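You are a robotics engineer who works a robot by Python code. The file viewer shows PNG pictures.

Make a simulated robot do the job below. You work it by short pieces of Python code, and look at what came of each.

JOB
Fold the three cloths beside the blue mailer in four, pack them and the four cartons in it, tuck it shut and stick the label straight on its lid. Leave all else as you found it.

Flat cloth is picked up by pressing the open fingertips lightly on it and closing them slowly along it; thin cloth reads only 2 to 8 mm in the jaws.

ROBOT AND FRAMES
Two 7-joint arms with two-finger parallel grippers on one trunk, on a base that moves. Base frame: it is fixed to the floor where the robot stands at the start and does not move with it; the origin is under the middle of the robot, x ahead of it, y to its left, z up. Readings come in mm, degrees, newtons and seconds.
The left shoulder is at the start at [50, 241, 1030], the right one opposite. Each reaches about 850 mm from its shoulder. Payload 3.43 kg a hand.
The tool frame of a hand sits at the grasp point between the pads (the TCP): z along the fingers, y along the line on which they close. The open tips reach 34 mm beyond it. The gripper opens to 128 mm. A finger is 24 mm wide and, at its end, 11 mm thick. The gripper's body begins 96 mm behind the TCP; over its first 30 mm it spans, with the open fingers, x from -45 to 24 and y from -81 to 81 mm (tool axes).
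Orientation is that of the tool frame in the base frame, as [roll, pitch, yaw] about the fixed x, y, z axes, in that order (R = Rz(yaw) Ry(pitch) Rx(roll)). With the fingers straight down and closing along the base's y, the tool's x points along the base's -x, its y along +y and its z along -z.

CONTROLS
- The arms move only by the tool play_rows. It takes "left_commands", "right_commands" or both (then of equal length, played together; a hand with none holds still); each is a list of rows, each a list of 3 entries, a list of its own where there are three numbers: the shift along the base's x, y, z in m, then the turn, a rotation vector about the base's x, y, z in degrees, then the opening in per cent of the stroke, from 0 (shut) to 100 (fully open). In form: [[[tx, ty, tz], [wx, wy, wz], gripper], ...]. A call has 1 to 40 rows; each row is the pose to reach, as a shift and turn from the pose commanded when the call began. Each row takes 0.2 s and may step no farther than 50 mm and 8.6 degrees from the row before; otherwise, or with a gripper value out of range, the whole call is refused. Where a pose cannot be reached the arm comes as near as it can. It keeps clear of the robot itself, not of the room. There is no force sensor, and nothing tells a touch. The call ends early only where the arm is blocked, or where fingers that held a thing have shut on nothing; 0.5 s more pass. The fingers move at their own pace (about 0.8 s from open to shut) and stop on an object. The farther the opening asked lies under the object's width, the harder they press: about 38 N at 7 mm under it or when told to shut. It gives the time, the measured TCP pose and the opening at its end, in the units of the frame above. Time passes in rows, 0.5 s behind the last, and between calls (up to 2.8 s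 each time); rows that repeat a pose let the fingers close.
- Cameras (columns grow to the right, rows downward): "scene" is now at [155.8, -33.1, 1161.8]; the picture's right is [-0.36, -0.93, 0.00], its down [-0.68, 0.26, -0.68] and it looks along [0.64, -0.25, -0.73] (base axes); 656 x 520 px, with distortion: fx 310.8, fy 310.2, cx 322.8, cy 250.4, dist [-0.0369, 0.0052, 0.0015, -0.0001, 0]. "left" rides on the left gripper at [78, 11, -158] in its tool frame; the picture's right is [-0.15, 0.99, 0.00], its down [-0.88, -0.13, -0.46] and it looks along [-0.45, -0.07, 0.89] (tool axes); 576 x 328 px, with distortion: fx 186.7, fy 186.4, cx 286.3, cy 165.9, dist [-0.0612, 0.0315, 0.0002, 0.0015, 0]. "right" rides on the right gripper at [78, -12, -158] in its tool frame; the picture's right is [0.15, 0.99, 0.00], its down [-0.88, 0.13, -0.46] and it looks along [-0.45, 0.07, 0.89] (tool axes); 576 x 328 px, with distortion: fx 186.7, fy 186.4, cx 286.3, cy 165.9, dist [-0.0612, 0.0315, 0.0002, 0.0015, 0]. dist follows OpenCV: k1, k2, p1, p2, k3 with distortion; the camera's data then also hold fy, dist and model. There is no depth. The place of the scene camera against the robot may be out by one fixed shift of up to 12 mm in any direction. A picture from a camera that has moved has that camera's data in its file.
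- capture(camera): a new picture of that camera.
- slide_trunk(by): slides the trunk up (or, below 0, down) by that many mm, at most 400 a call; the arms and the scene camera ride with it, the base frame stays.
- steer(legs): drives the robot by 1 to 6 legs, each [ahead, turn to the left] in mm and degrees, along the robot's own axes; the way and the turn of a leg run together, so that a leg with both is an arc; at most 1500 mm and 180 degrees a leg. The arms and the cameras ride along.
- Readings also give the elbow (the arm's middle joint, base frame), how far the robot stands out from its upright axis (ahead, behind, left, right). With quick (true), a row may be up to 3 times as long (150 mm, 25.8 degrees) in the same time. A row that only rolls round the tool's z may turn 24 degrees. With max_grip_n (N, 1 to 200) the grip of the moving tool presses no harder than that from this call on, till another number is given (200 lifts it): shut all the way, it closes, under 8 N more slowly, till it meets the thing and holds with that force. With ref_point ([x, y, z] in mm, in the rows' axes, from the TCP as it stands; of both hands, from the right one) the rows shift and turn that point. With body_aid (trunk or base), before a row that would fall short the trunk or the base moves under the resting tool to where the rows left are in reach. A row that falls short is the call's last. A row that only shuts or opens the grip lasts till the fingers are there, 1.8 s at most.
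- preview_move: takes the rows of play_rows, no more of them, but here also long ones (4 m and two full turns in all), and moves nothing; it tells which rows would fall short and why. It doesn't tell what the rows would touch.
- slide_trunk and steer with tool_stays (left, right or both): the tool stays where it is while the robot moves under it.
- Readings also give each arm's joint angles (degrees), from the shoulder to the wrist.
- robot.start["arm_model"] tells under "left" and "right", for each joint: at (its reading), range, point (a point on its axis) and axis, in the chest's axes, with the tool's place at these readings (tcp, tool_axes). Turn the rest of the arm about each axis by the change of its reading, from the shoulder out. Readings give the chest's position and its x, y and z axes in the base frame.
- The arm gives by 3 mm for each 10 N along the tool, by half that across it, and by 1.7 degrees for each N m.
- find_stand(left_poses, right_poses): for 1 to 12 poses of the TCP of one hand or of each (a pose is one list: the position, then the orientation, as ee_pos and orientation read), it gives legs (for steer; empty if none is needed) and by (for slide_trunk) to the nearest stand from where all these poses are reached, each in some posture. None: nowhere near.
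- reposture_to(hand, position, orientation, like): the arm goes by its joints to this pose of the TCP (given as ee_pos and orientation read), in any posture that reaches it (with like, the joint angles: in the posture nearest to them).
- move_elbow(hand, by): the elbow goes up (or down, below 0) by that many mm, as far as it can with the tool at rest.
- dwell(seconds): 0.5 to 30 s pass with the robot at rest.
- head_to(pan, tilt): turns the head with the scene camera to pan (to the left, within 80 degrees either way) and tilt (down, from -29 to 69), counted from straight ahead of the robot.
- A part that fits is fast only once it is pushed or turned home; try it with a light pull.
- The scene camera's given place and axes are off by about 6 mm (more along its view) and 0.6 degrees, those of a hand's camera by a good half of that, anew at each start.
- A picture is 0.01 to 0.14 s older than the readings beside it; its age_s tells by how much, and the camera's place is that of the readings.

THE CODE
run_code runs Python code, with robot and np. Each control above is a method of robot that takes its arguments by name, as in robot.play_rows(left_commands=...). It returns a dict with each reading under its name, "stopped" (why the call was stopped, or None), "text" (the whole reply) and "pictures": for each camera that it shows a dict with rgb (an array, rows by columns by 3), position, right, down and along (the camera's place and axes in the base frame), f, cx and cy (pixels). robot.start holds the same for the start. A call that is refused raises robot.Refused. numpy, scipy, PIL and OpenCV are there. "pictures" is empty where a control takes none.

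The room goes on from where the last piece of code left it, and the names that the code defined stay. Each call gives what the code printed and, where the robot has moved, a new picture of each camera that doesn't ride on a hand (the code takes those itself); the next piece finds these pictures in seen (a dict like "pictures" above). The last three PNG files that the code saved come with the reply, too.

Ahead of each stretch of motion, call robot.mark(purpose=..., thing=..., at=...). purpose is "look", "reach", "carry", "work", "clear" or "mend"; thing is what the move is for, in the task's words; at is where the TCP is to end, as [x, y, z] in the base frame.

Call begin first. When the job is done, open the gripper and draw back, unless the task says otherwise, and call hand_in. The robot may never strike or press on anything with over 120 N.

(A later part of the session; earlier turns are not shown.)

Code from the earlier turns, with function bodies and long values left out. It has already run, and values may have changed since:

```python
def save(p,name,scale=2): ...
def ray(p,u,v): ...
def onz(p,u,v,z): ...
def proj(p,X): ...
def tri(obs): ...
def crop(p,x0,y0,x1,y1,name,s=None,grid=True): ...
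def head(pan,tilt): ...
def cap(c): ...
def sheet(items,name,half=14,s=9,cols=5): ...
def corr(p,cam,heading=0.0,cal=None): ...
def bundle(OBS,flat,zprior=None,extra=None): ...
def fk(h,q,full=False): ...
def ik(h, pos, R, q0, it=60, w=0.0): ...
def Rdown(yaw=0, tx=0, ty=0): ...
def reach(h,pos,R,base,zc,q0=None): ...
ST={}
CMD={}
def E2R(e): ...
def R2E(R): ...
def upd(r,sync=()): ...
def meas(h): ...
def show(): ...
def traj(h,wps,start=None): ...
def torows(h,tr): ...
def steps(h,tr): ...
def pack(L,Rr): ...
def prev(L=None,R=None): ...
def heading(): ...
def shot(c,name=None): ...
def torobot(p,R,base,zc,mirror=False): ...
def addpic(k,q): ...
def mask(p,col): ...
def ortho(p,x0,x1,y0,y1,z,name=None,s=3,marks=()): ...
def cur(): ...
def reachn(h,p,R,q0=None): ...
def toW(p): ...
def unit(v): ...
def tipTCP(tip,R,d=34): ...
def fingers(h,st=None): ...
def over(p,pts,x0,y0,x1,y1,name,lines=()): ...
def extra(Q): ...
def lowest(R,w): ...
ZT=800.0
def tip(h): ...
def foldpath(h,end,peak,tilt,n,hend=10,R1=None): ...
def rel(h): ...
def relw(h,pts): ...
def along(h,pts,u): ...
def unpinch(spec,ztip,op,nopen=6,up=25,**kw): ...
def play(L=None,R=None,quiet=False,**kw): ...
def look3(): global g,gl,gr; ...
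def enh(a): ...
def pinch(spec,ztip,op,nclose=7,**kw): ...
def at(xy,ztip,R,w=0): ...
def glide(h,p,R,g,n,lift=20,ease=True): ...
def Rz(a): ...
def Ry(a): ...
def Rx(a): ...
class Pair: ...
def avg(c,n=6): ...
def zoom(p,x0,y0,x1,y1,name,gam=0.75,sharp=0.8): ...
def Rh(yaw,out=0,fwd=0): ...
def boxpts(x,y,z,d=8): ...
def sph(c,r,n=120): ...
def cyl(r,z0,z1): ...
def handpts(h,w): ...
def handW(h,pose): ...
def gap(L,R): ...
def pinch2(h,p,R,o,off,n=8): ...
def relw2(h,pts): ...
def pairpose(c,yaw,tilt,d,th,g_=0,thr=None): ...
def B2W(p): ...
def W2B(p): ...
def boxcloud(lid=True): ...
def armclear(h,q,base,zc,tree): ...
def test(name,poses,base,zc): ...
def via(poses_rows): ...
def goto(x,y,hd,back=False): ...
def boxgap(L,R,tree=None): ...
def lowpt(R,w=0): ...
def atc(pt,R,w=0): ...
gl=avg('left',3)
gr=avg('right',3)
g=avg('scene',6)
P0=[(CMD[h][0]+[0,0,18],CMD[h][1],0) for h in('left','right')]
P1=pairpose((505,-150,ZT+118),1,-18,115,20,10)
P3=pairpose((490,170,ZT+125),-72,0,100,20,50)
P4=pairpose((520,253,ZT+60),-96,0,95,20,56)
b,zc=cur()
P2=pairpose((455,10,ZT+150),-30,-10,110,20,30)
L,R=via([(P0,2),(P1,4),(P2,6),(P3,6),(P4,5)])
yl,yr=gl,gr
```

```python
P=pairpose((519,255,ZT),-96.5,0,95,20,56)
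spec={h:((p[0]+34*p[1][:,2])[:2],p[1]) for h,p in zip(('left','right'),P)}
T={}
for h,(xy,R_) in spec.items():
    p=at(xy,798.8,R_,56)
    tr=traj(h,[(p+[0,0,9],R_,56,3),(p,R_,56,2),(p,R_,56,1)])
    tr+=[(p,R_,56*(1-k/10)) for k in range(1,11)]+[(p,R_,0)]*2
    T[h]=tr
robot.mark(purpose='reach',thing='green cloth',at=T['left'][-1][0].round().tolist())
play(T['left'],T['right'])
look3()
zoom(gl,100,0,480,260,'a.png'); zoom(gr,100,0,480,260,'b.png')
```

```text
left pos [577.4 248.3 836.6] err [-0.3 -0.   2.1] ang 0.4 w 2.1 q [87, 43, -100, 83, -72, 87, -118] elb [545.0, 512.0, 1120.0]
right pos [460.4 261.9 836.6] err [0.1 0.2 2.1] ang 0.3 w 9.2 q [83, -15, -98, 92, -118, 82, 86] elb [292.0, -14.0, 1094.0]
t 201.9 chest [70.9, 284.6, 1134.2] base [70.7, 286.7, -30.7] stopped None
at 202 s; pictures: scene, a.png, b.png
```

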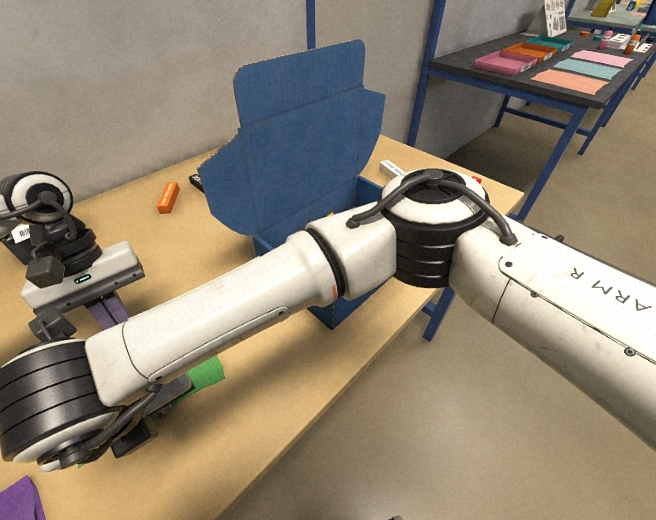

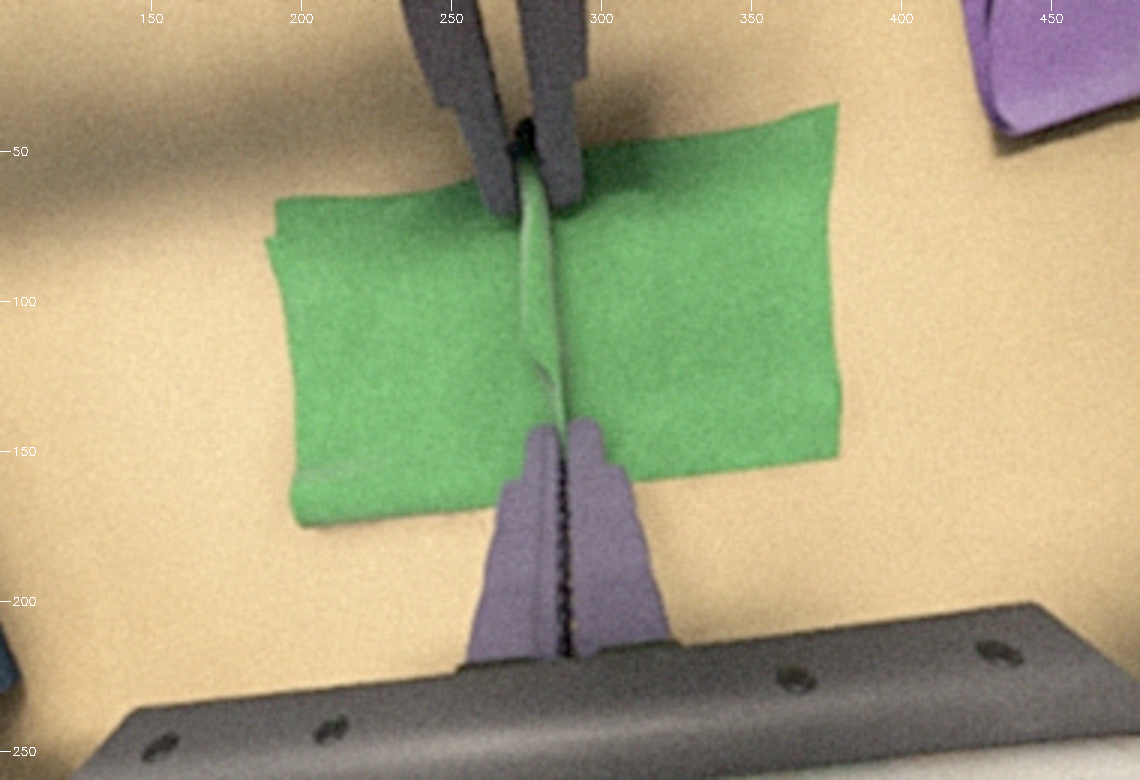

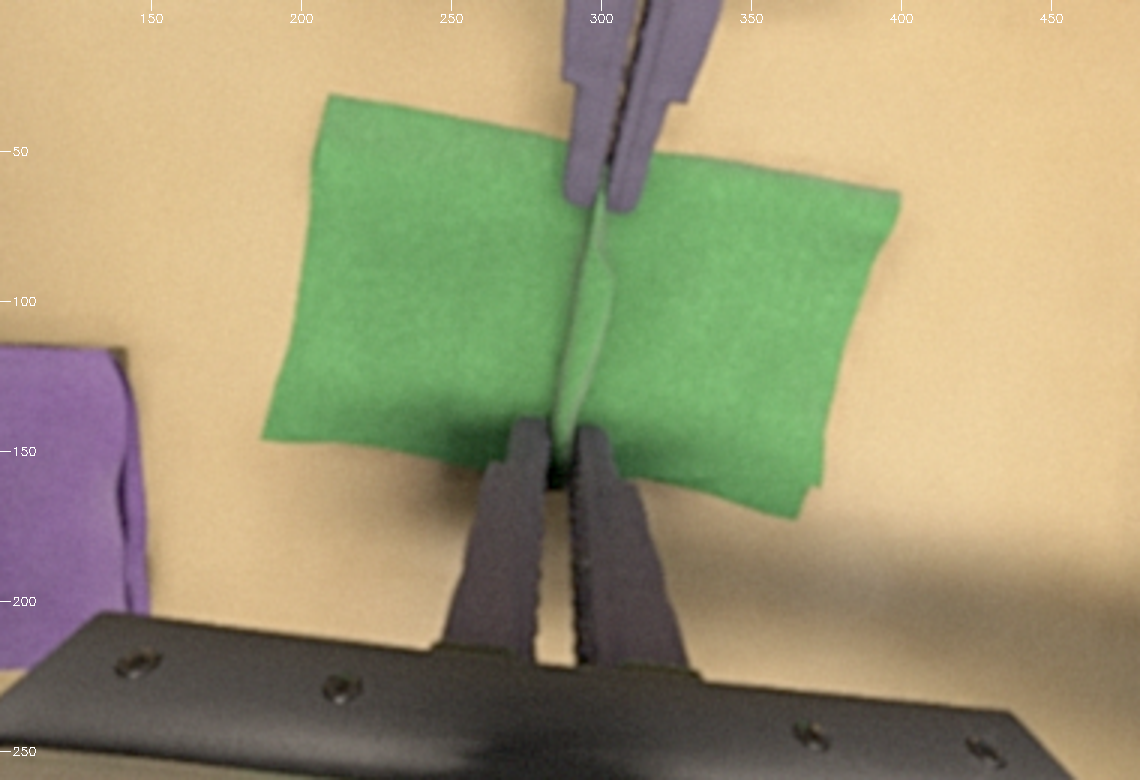

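```python
r=robot.capture(camera='right'); print(r['text'][:1500])
gr=avg('right',4); zoom(gr,240,100,340,200,'a.png')
gl=avg('left',4); zoom(gl,230,10,330,110,'b.png')
```

```text
taken
at 202 s; pictures: a.png, b.png
```

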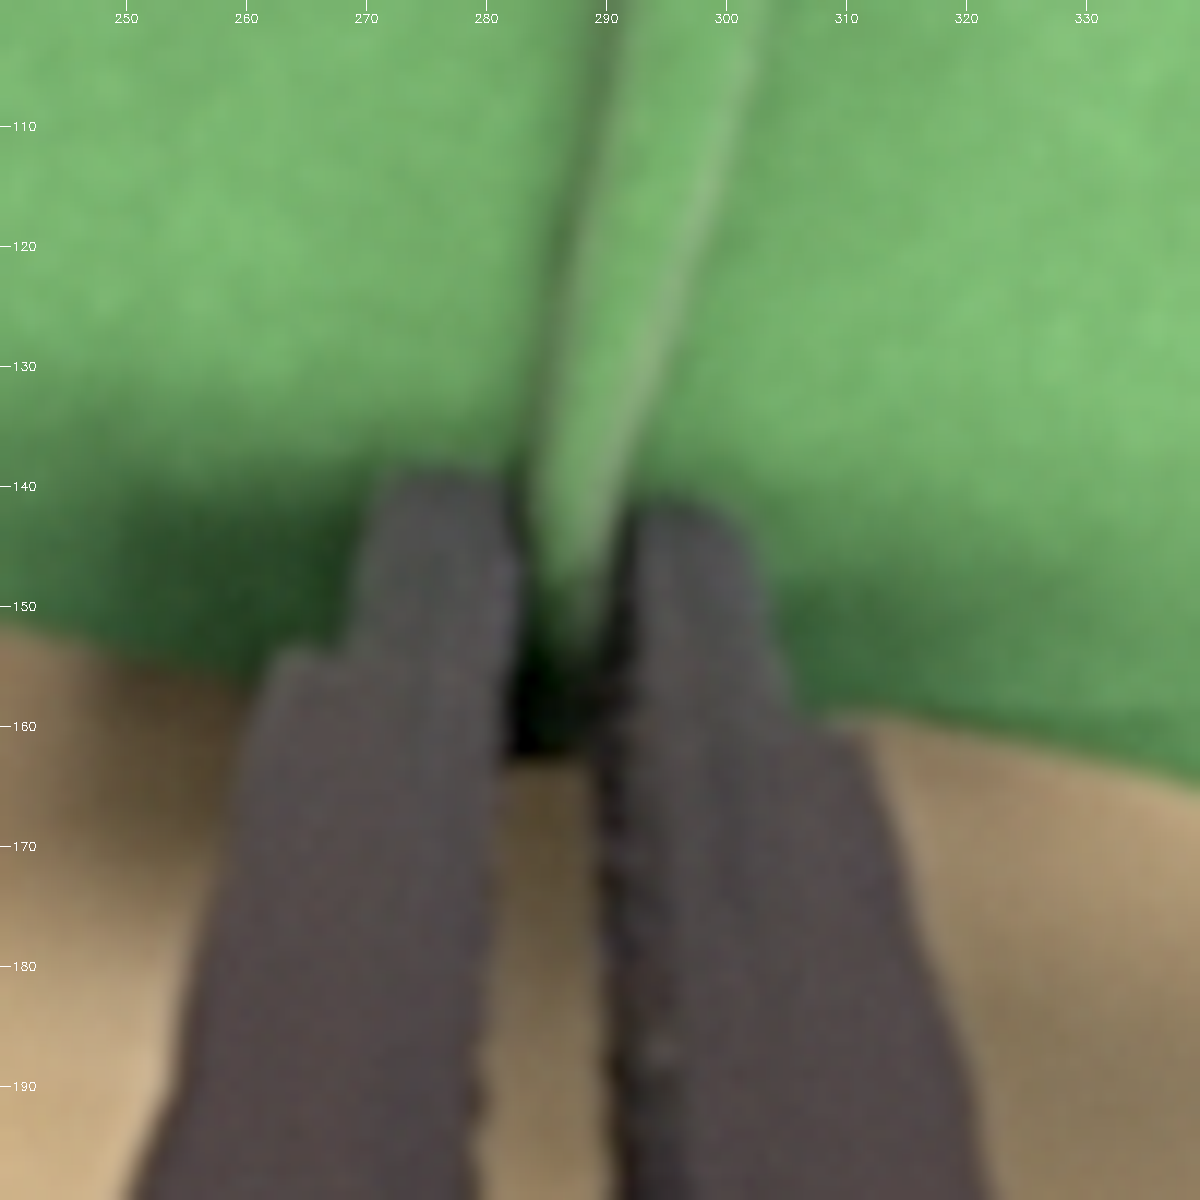

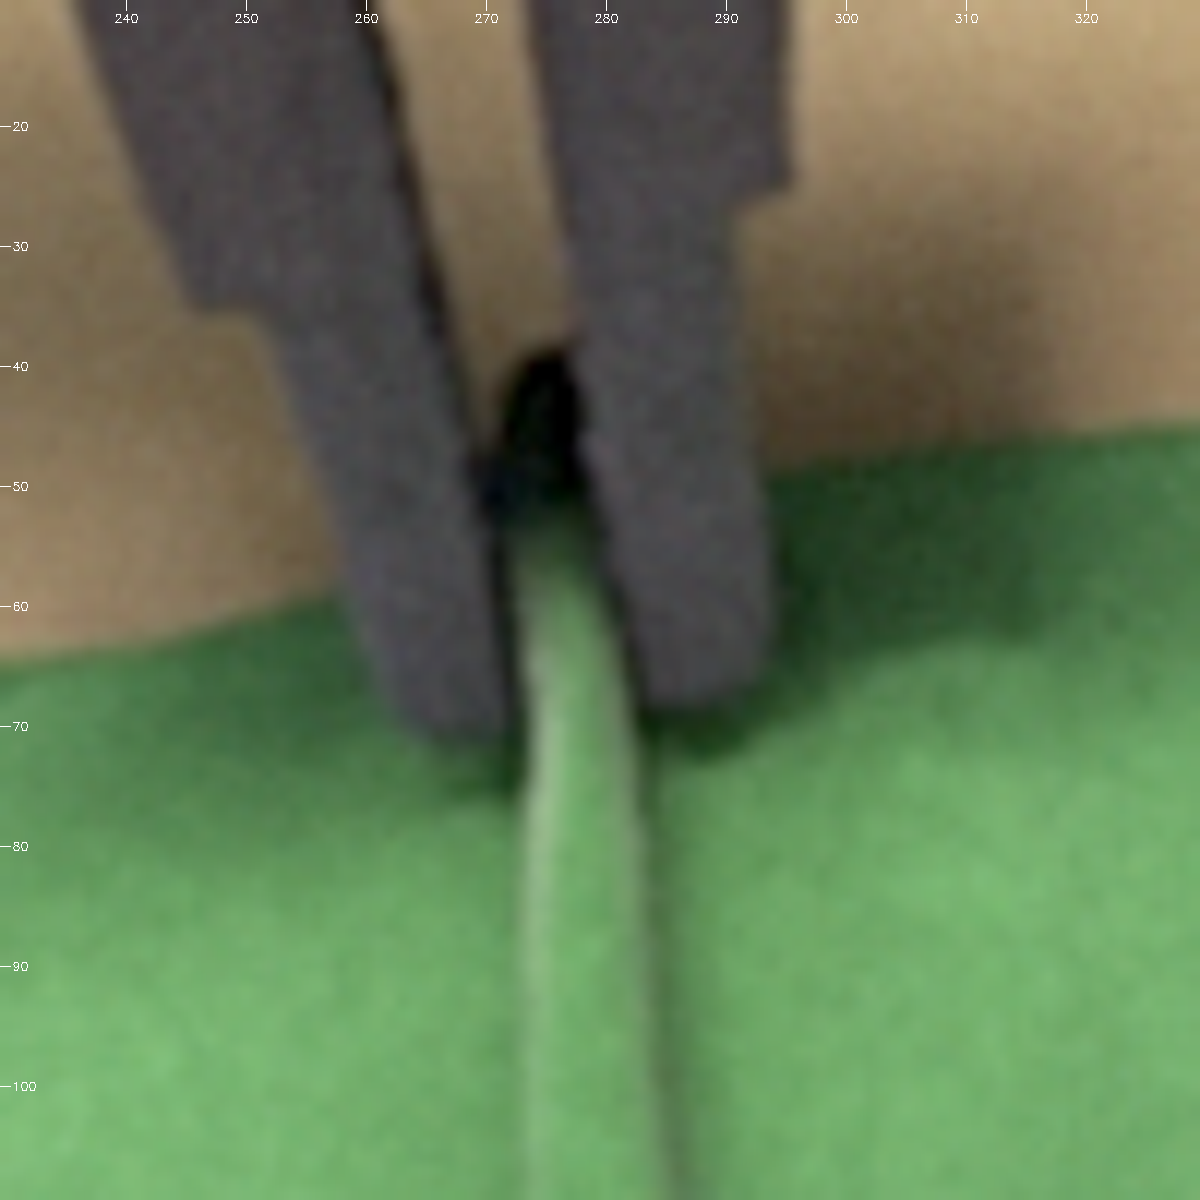

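```python
pr=Pair(0); print(pr.c,pr.yaw)
L,R=pr.path([(519,255,7,-96.5,0,2),(519,255,30,-96.5,0,3),(519,254,70,-96.5,0,3)])
robot.mark(purpose='work',thing='green cloth',at=L[-1][0].round().tolist())
play(L,R)
look3()
zoom(gl,100,0,480,260,'a.png'); zoom(gr,100,0,480,260,'b.png')
```

```text
[519.         255.         802.56222158] -96.49999999999999
left pos [577.9 248.3 902.3] err [0.2 1.  0.4] ang 0.3 w 2.1 q [94, 44, -98, 85, -68, 93, -116] elb [544.0, 517.0, 1149.0]
right pos [459.7 260.5 902.5] err [-0.6 -0.2  0.6] ang 0.2 w 9.2 q [89, -14, -91, 94, -112, 87, 84] elb [293.0, -19.0, 1127.0]
t 204.0 chest [71.5, 284.6, 1134.2] base [70.6, 286.7, -30.7] stopped None
at 204 s; pictures: scene, a.png, b.png
```

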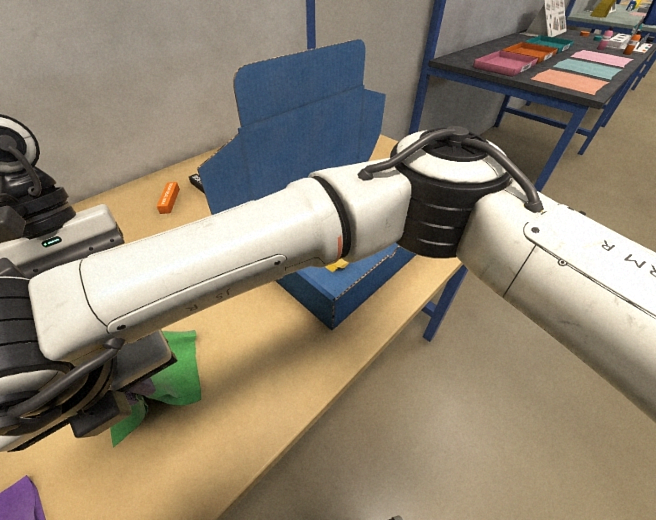

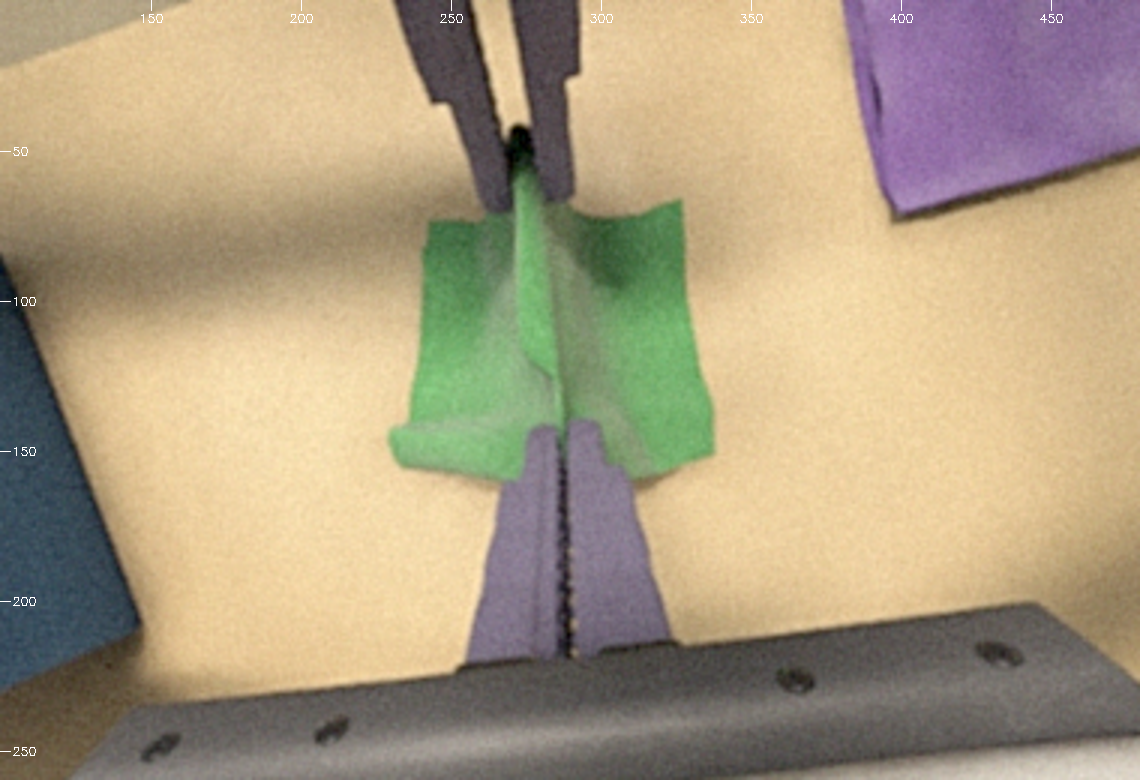

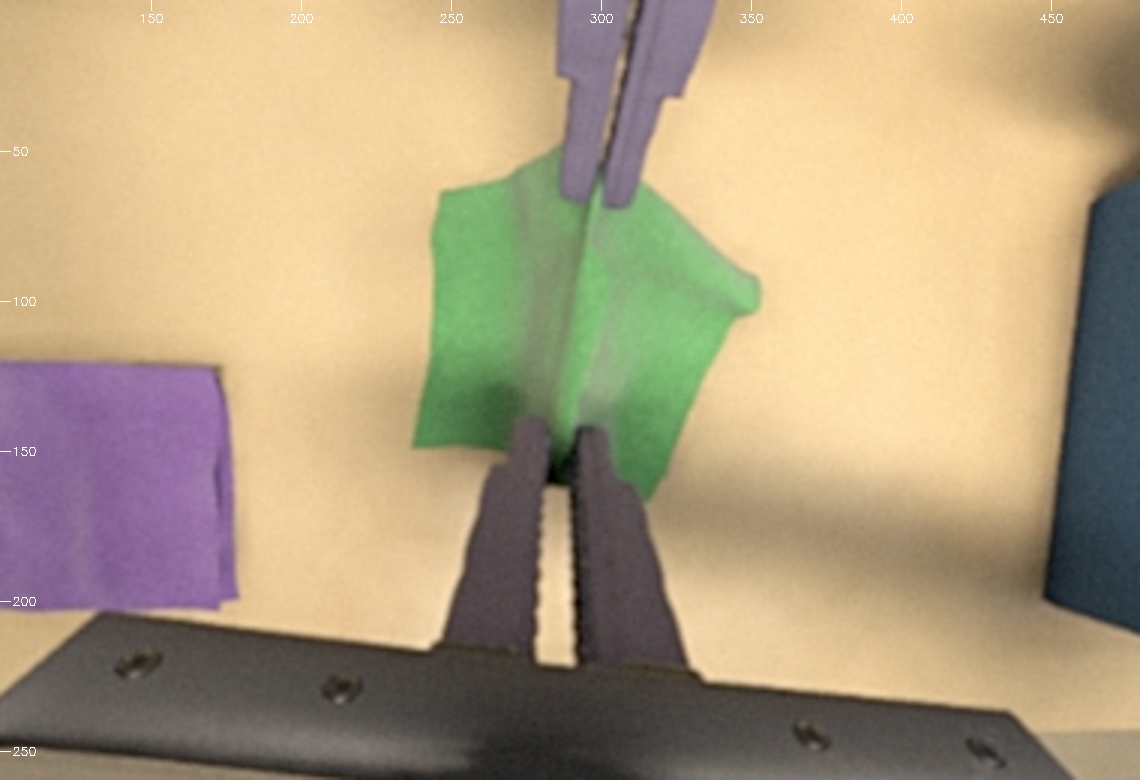

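```python
pr=Pair(0)
L,R=pr.path([(517,240,92,-96.5,0,2),(512,205,108,-96,0,3),(504,165,135,-90,0,3),(492,135,185,-76,0,3)])
print(boxgap(L,R))
robot.mark(purpose='work',thing='green cloth',at=L[-1][0].round().tolist())
play(L,R)
look3()
zoom(gl,150,0,430,240,'a.png'); zoom(gr,150,0,430,240,'b.png')
```

```text
[[101, 93, 83, 71, 59, 47, 37, 29, 24, 22, 32], [193, 189, 184, 179, 174, 169, 163, 156, 151, 147, 144]]
left pos [ 549.6  149.9 1017.1] err [0.2 0.6 0.2] ang 0.1 w 2.1 q [104, 32, -94, 78, -59, 96, -87] elb [541.0, 455.0, 1201.0]
right pos [ 434.5  120.9 1017.2] err [-0.1  0.2  0.3] ang 0.2 w 9.2 q [96, 15, -76, 110, -95, 90, 50] elb [219.0, -156.0, 1169.0]
t 206.7 chest [71.6, 284.7, 1134.4] base [70.6, 286.7, -30.7] stopped None
at 207 s; pictures: scene, a.png, b.png
```

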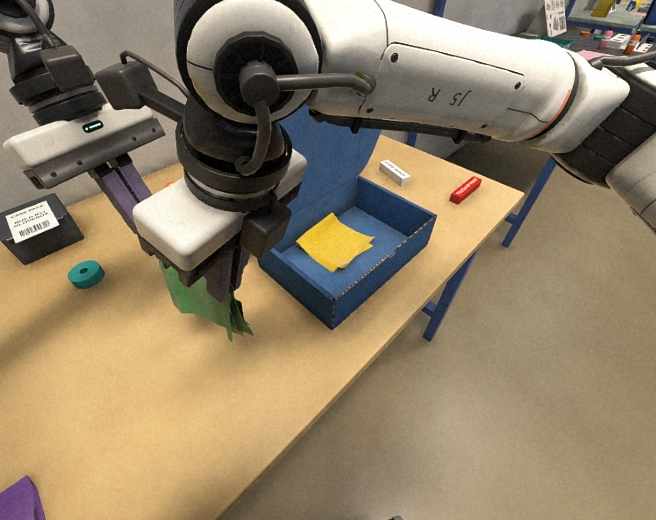

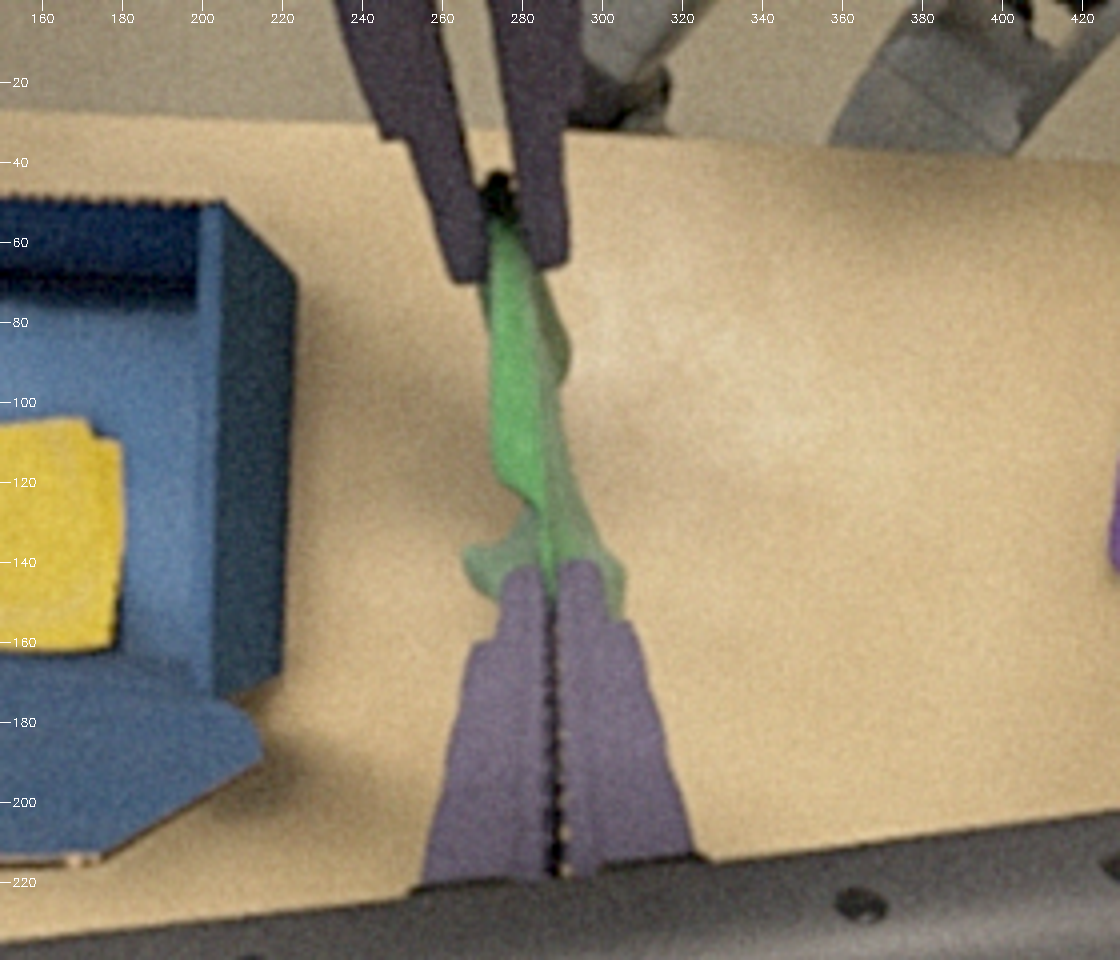

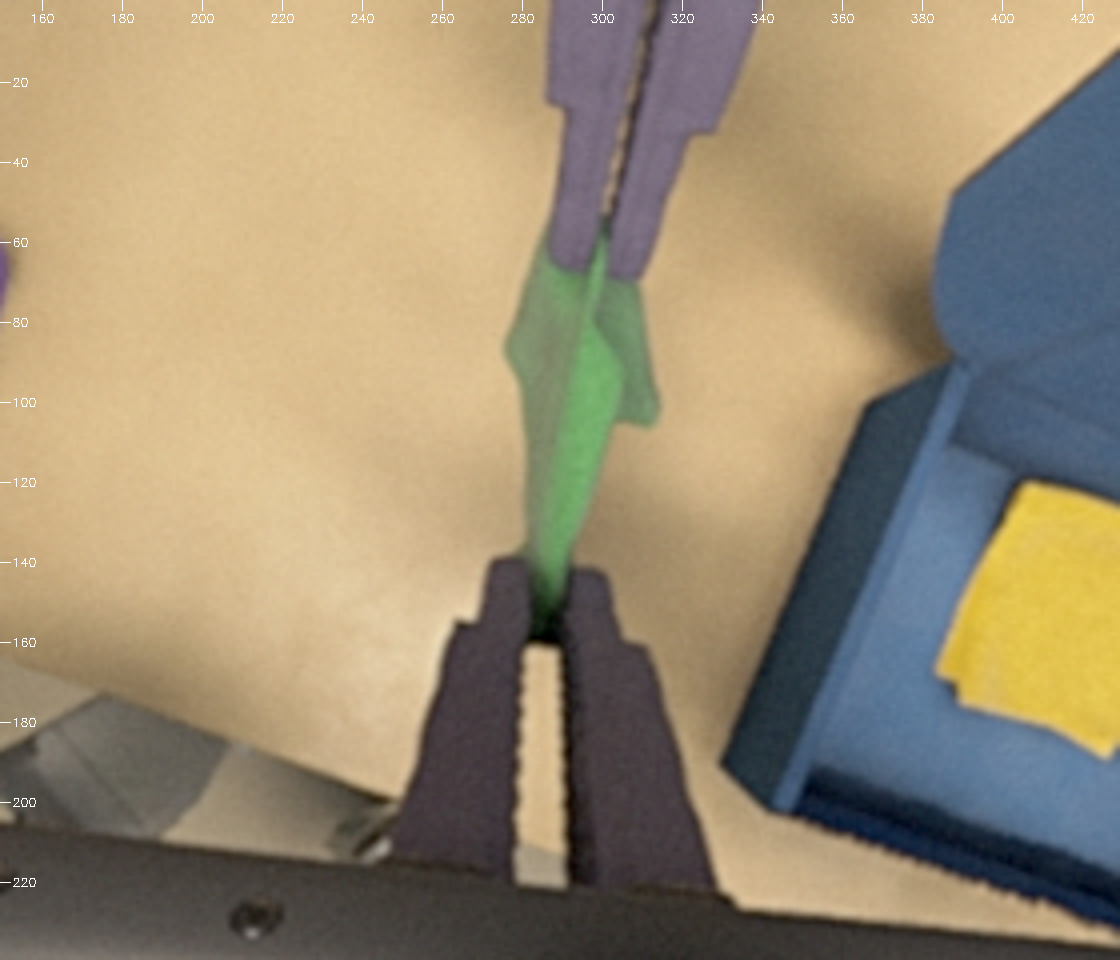

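```python
pr=Pair(0); print(pr.c,pr.yaw)
L,R=pr.path([(465,60,210,-50,-3,4),(445,-60,210,-15,-6,5),(440,-150,195,1,-8,4),(440,-156,150,1,-8,2)])
print(boxgap(L,R)); prev(L,R)
robot.mark(purpose='carry',thing='green cloth',at=L[-1][0].round().tolist())
play(L,R)
look3(); g=avg('scene',4)
zoom(g,260,150,460,330,'a.png'); zoom(gl,150,0,430,240,'b.png'); zoom(gr,150,0,430,240,'c.png')
```

```text
[492. 135. 985.] -75.99999999999999
[[37, 43, 47, 47, 46, 48, 53, 62, 72, 77, 86, 95, 100, 91, 65], [141, 133, 127, 122, 120, 119, 121, 117, 113, 109, 106, 103, 101, 91, 65]]
rows 15 {'left': (np.float64(28.7), np.float64(7.6)), 'right': (np.float64(29.3), np.float64(7.6))}
every row is in reach
left pos [434.3 -96.4 981.3] err [-0.2  0.6 -0.3] ang 0.3 w 2.1 q [114, -6, -108, 74, -75, 61, 18] elb [454.0, 276.0, 1251.0]
right pos [ 436.2 -214.7  981.2] err [-0.4  0.5 -0.4] ang 0.2 w 3.4 q [86, 37, -66, 61, -82, 102, -97] elb [125.0, -228.0, 1122.0]
t 211.9 chest [71.4, 284.8, 1134.2] base [70.7, 286.7, -30.7] stopped None
at 212 s; pictures: scene, a.png, b.png, c.png
```

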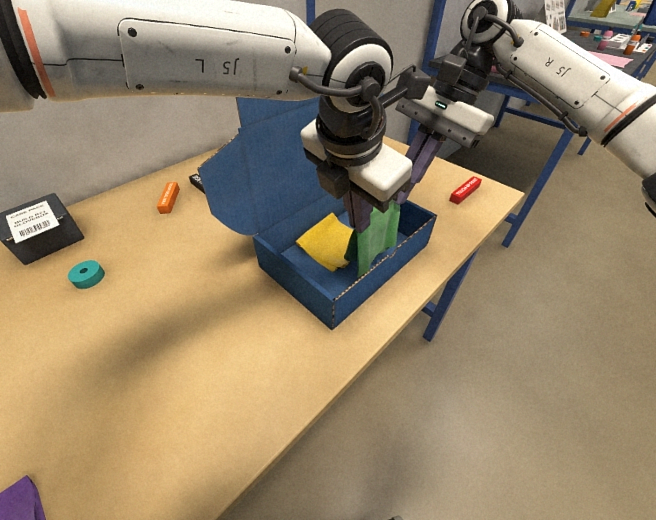

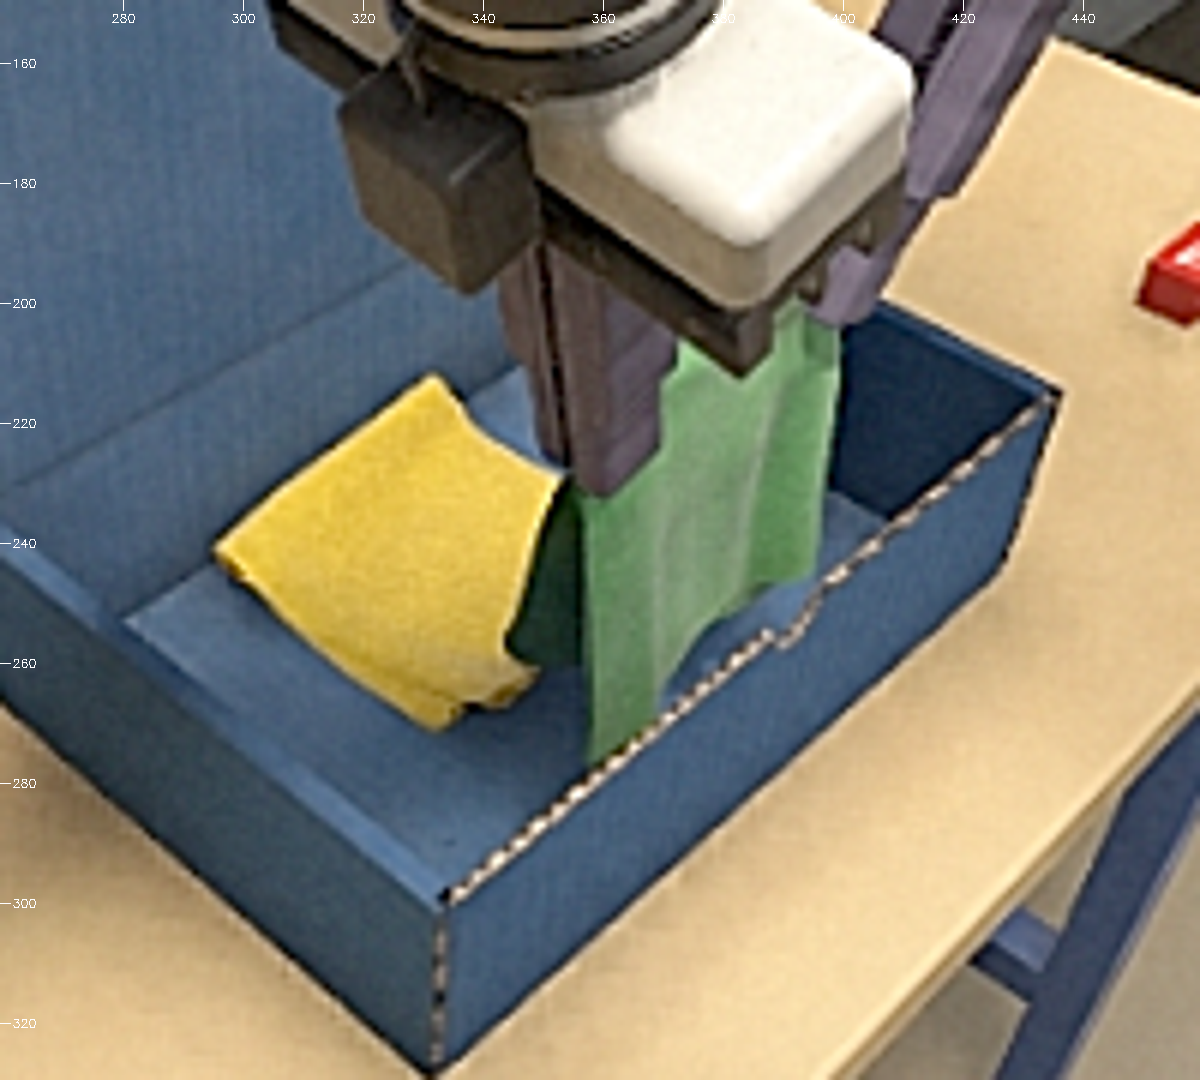

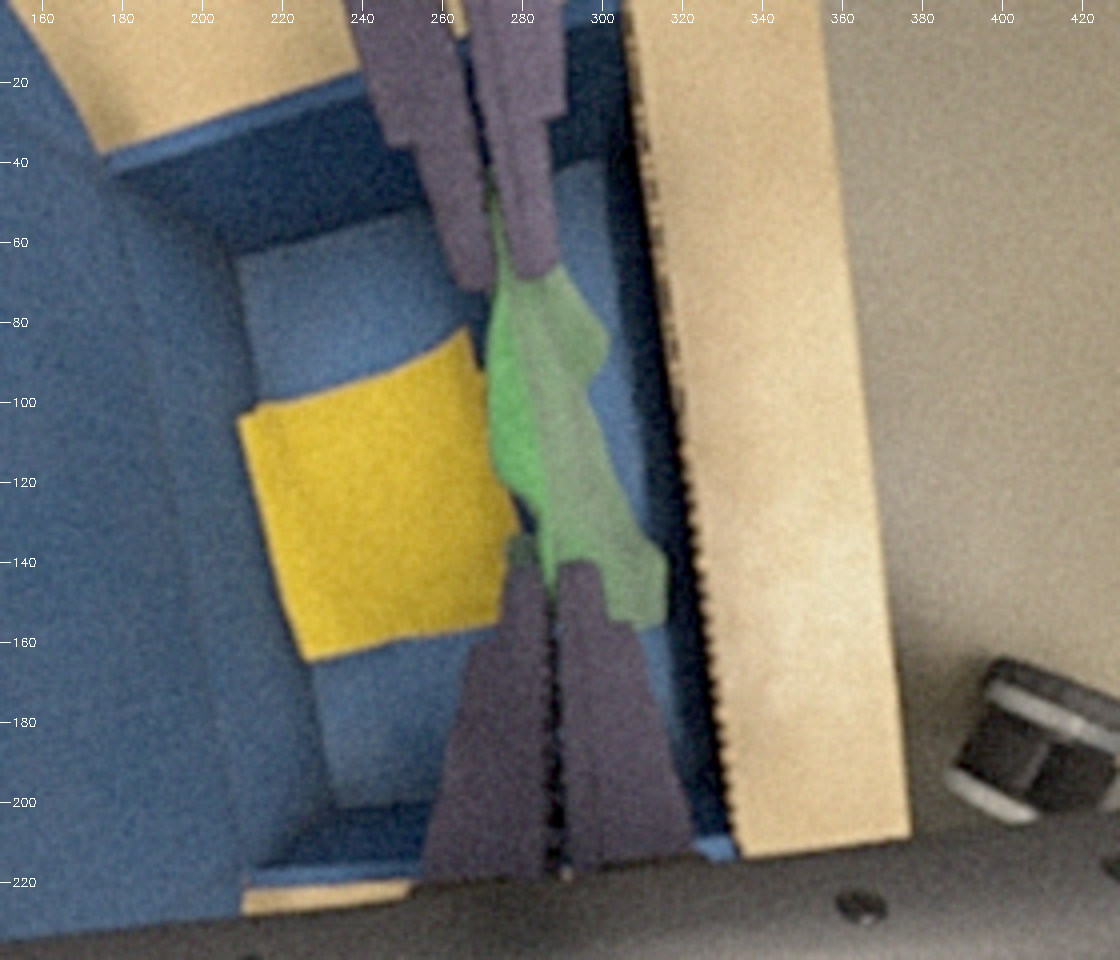

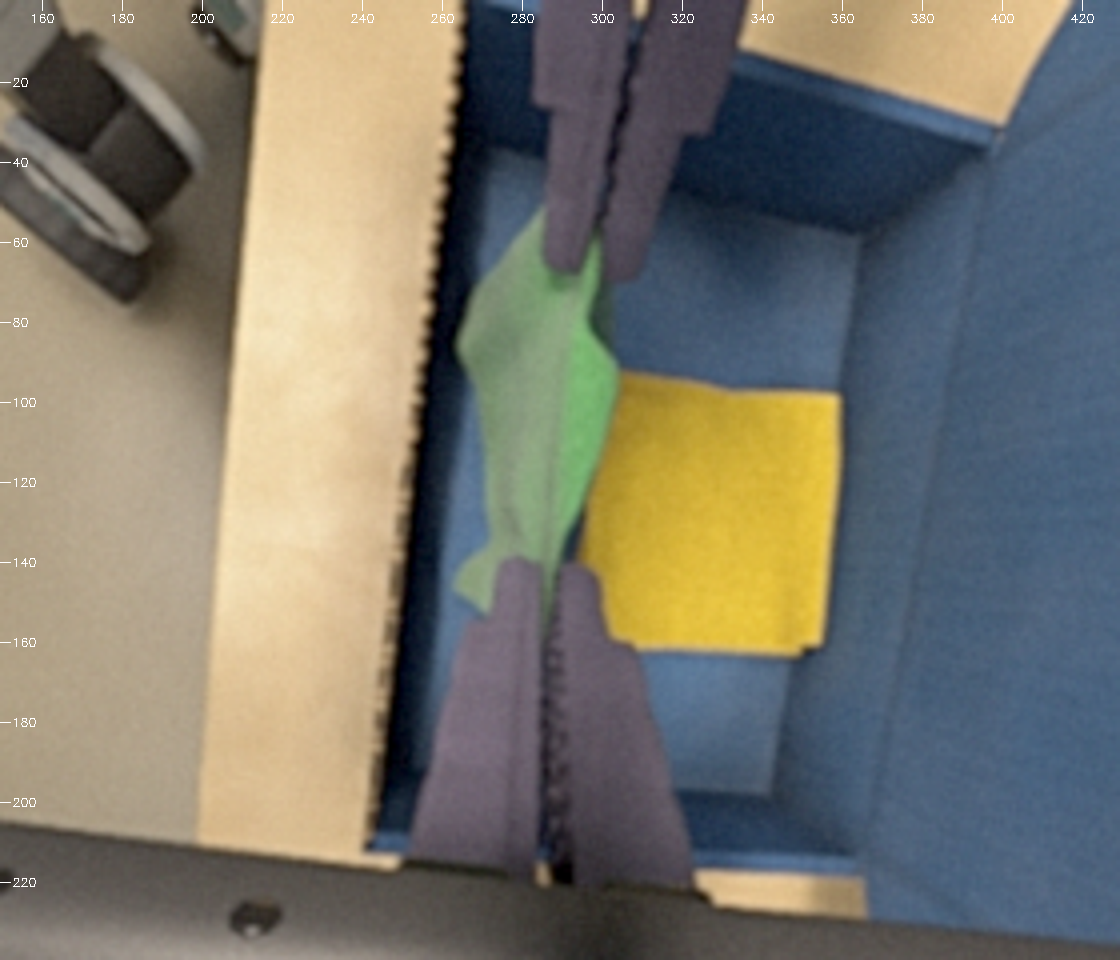

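```python
pr=Pair(-8); print(pr.c,pr.yaw)
print(tri([(g,343.5,255.5),(gl,278,133)]))
print(tri([(g,358,277),(gl,315,155),(gr,264,85)]))
W=[(430,-156,128,1,10,3),(442,-156,112,1,12,2),(468,-156,99,1,7,2),(497,-156,79,1,-4,2),(526,-156,50,1,-15,3),(550,-156,26,1,-22,3)]
L,R=pr.path(W)
print(boxgap(L,R)); prev(L,R)
b,zc=cur()
for i in range(0,len(L),2): test(str(i),(L[i],R[i]),b,zc)
```

```text
[ 440. -156.  950.] 0.9999999999999925
(array([ 481.6, -133.6,  831.5]), [6.4, 6.4])
(array([ 417. , -101.2,  845. ]), [6.6, 9.2, 11.8])
[[57, 50, 44, 38, 37, 37, 32, 32, 34, 32, 31, 29, 27, 24, 22], [57, 50, 43, 38, 37, 39, 33, 33, 35, 34, 32, 31, 28, 26, 23]]
rows 15 {'left': (np.float64(15.2), np.float64(8.3)), 'right': (np.float64(15.2), np.float64(8.3))}
right hand would fall short: row 5, 6, 7 (row 5: joint 6 at its end (1 is at the shoulder); short by 5.0 mm and 0.0 degrees; another posture of the arm reaches the last pose; with body_aid the robot looks for a place from which the rows are in reach)
0          | l [99, -3, -91, 70, -86, 73, 15] e0/0 arm121 hand57 ch402 | r [99, 32, -96, 50, -64, 99, -101] e0/0 arm129 hand57 ch999
2          | l [95, -1, -88, 65, -80, 72, 9] e0/0 arm81 hand44 ch424 | r [97, 20, -99, 31, -65, 108, -107] e0/0 arm86 hand43 ch571
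4          | l [92, -1, -88, 61, -79, 72, 5] e0/0 arm57 hand37 ch439 | r [93, 8, -92, 9, -76, 112, -116] e2/0 arm65 hand37 ch575
6          | l [92, -1, -89, 61, -83, 71, 4] e0/0 arm57 hand32 ch448 | r [91, 11, -88, 15, -76, 106, -114] e6/0 arm65 hand33 ch578
8          | l [91, -1, -93, 64, -94, 69, 8] e0/0 arm68 hand34 ch446 | r [89, 18, -88, 27, -72, 94, -112] e0/0 arm78 hand35 ch573
10         | l [90, -2, -96, 66, -103, 67, 11] e0/0 arm75 hand31 ch435 | r [86, 23, -85, 37, -73, 85, -112] e0/0 arm87 hand32 ch573
12         | l [89, -3, -99, 66, -110, 66, 14] e0/0 arm78 hand27 ch428 | r [82, 25, -81, 40, -74, 78, -114] e0/0 arm94 hand28 ch581
14         | l [87, -3, -101, 66, -115, 65, 15] e0/0 arm79 hand22 ch426 | r [79, 25, -79, 39, -74, 74, -117] e0/0 arm99 hand23 ch581
at 212 s; pictures: scene
```

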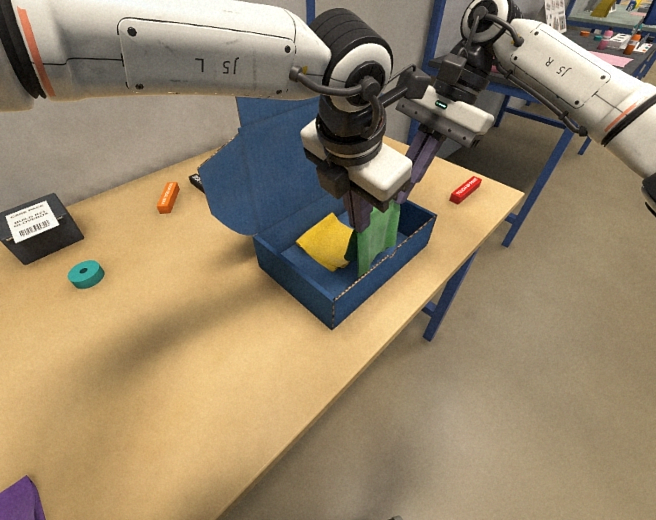

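```python
W=[(428,-156,130,1,4,2),(440,-156,113,1,5,2),(466,-156,101,1,1,2),(497,-156,81,1,-7,2),(526,-156,52,1,-16,3),(550,-156,27,1,-22,3)]
L,R=pr.path(W); prev(L,R)
robot.mark(purpose='carry',thing='green cloth',at=L[-1][0].round().tolist())
play(L[:8],R[:8]); Lr,Rr_=L[8:],R[8:]
look3(); g=avg('scene',4)
zoom(g,260,150,460,330,'a.png'); zoom(gl,150,0,430,240,'b.png'); zoom(gr,150,0,430,240,'c.png')
```

```text
rows 14 {'left': (np.float64(16.8), np.float64(8.0)), 'right': (np.float64(16.8), np.float64(8.0))}
every row is in reach
left pos [492.1 -97.  912.9] err [ 0.  -0.1  0.2] ang 0.3 w 2.1 q [104, -4, -112, 66, -78, 57, 10] elb [475.0, 276.0, 1200.0]
right pos [ 494.3 -215.4  912.6] err [ 0.2 -0.2 -0.1] ang 0.1 w 3.4 q [84, 22, -70, 37, -86, 96, -108] elb [191.0, -185.0, 1109.0]
t 214.5 chest [71.4, 284.5, 1134.1] base [70.6, 286.7, -30.7] stopped None
at 215 s; pictures: scene, a.png, b.png, c.png
```

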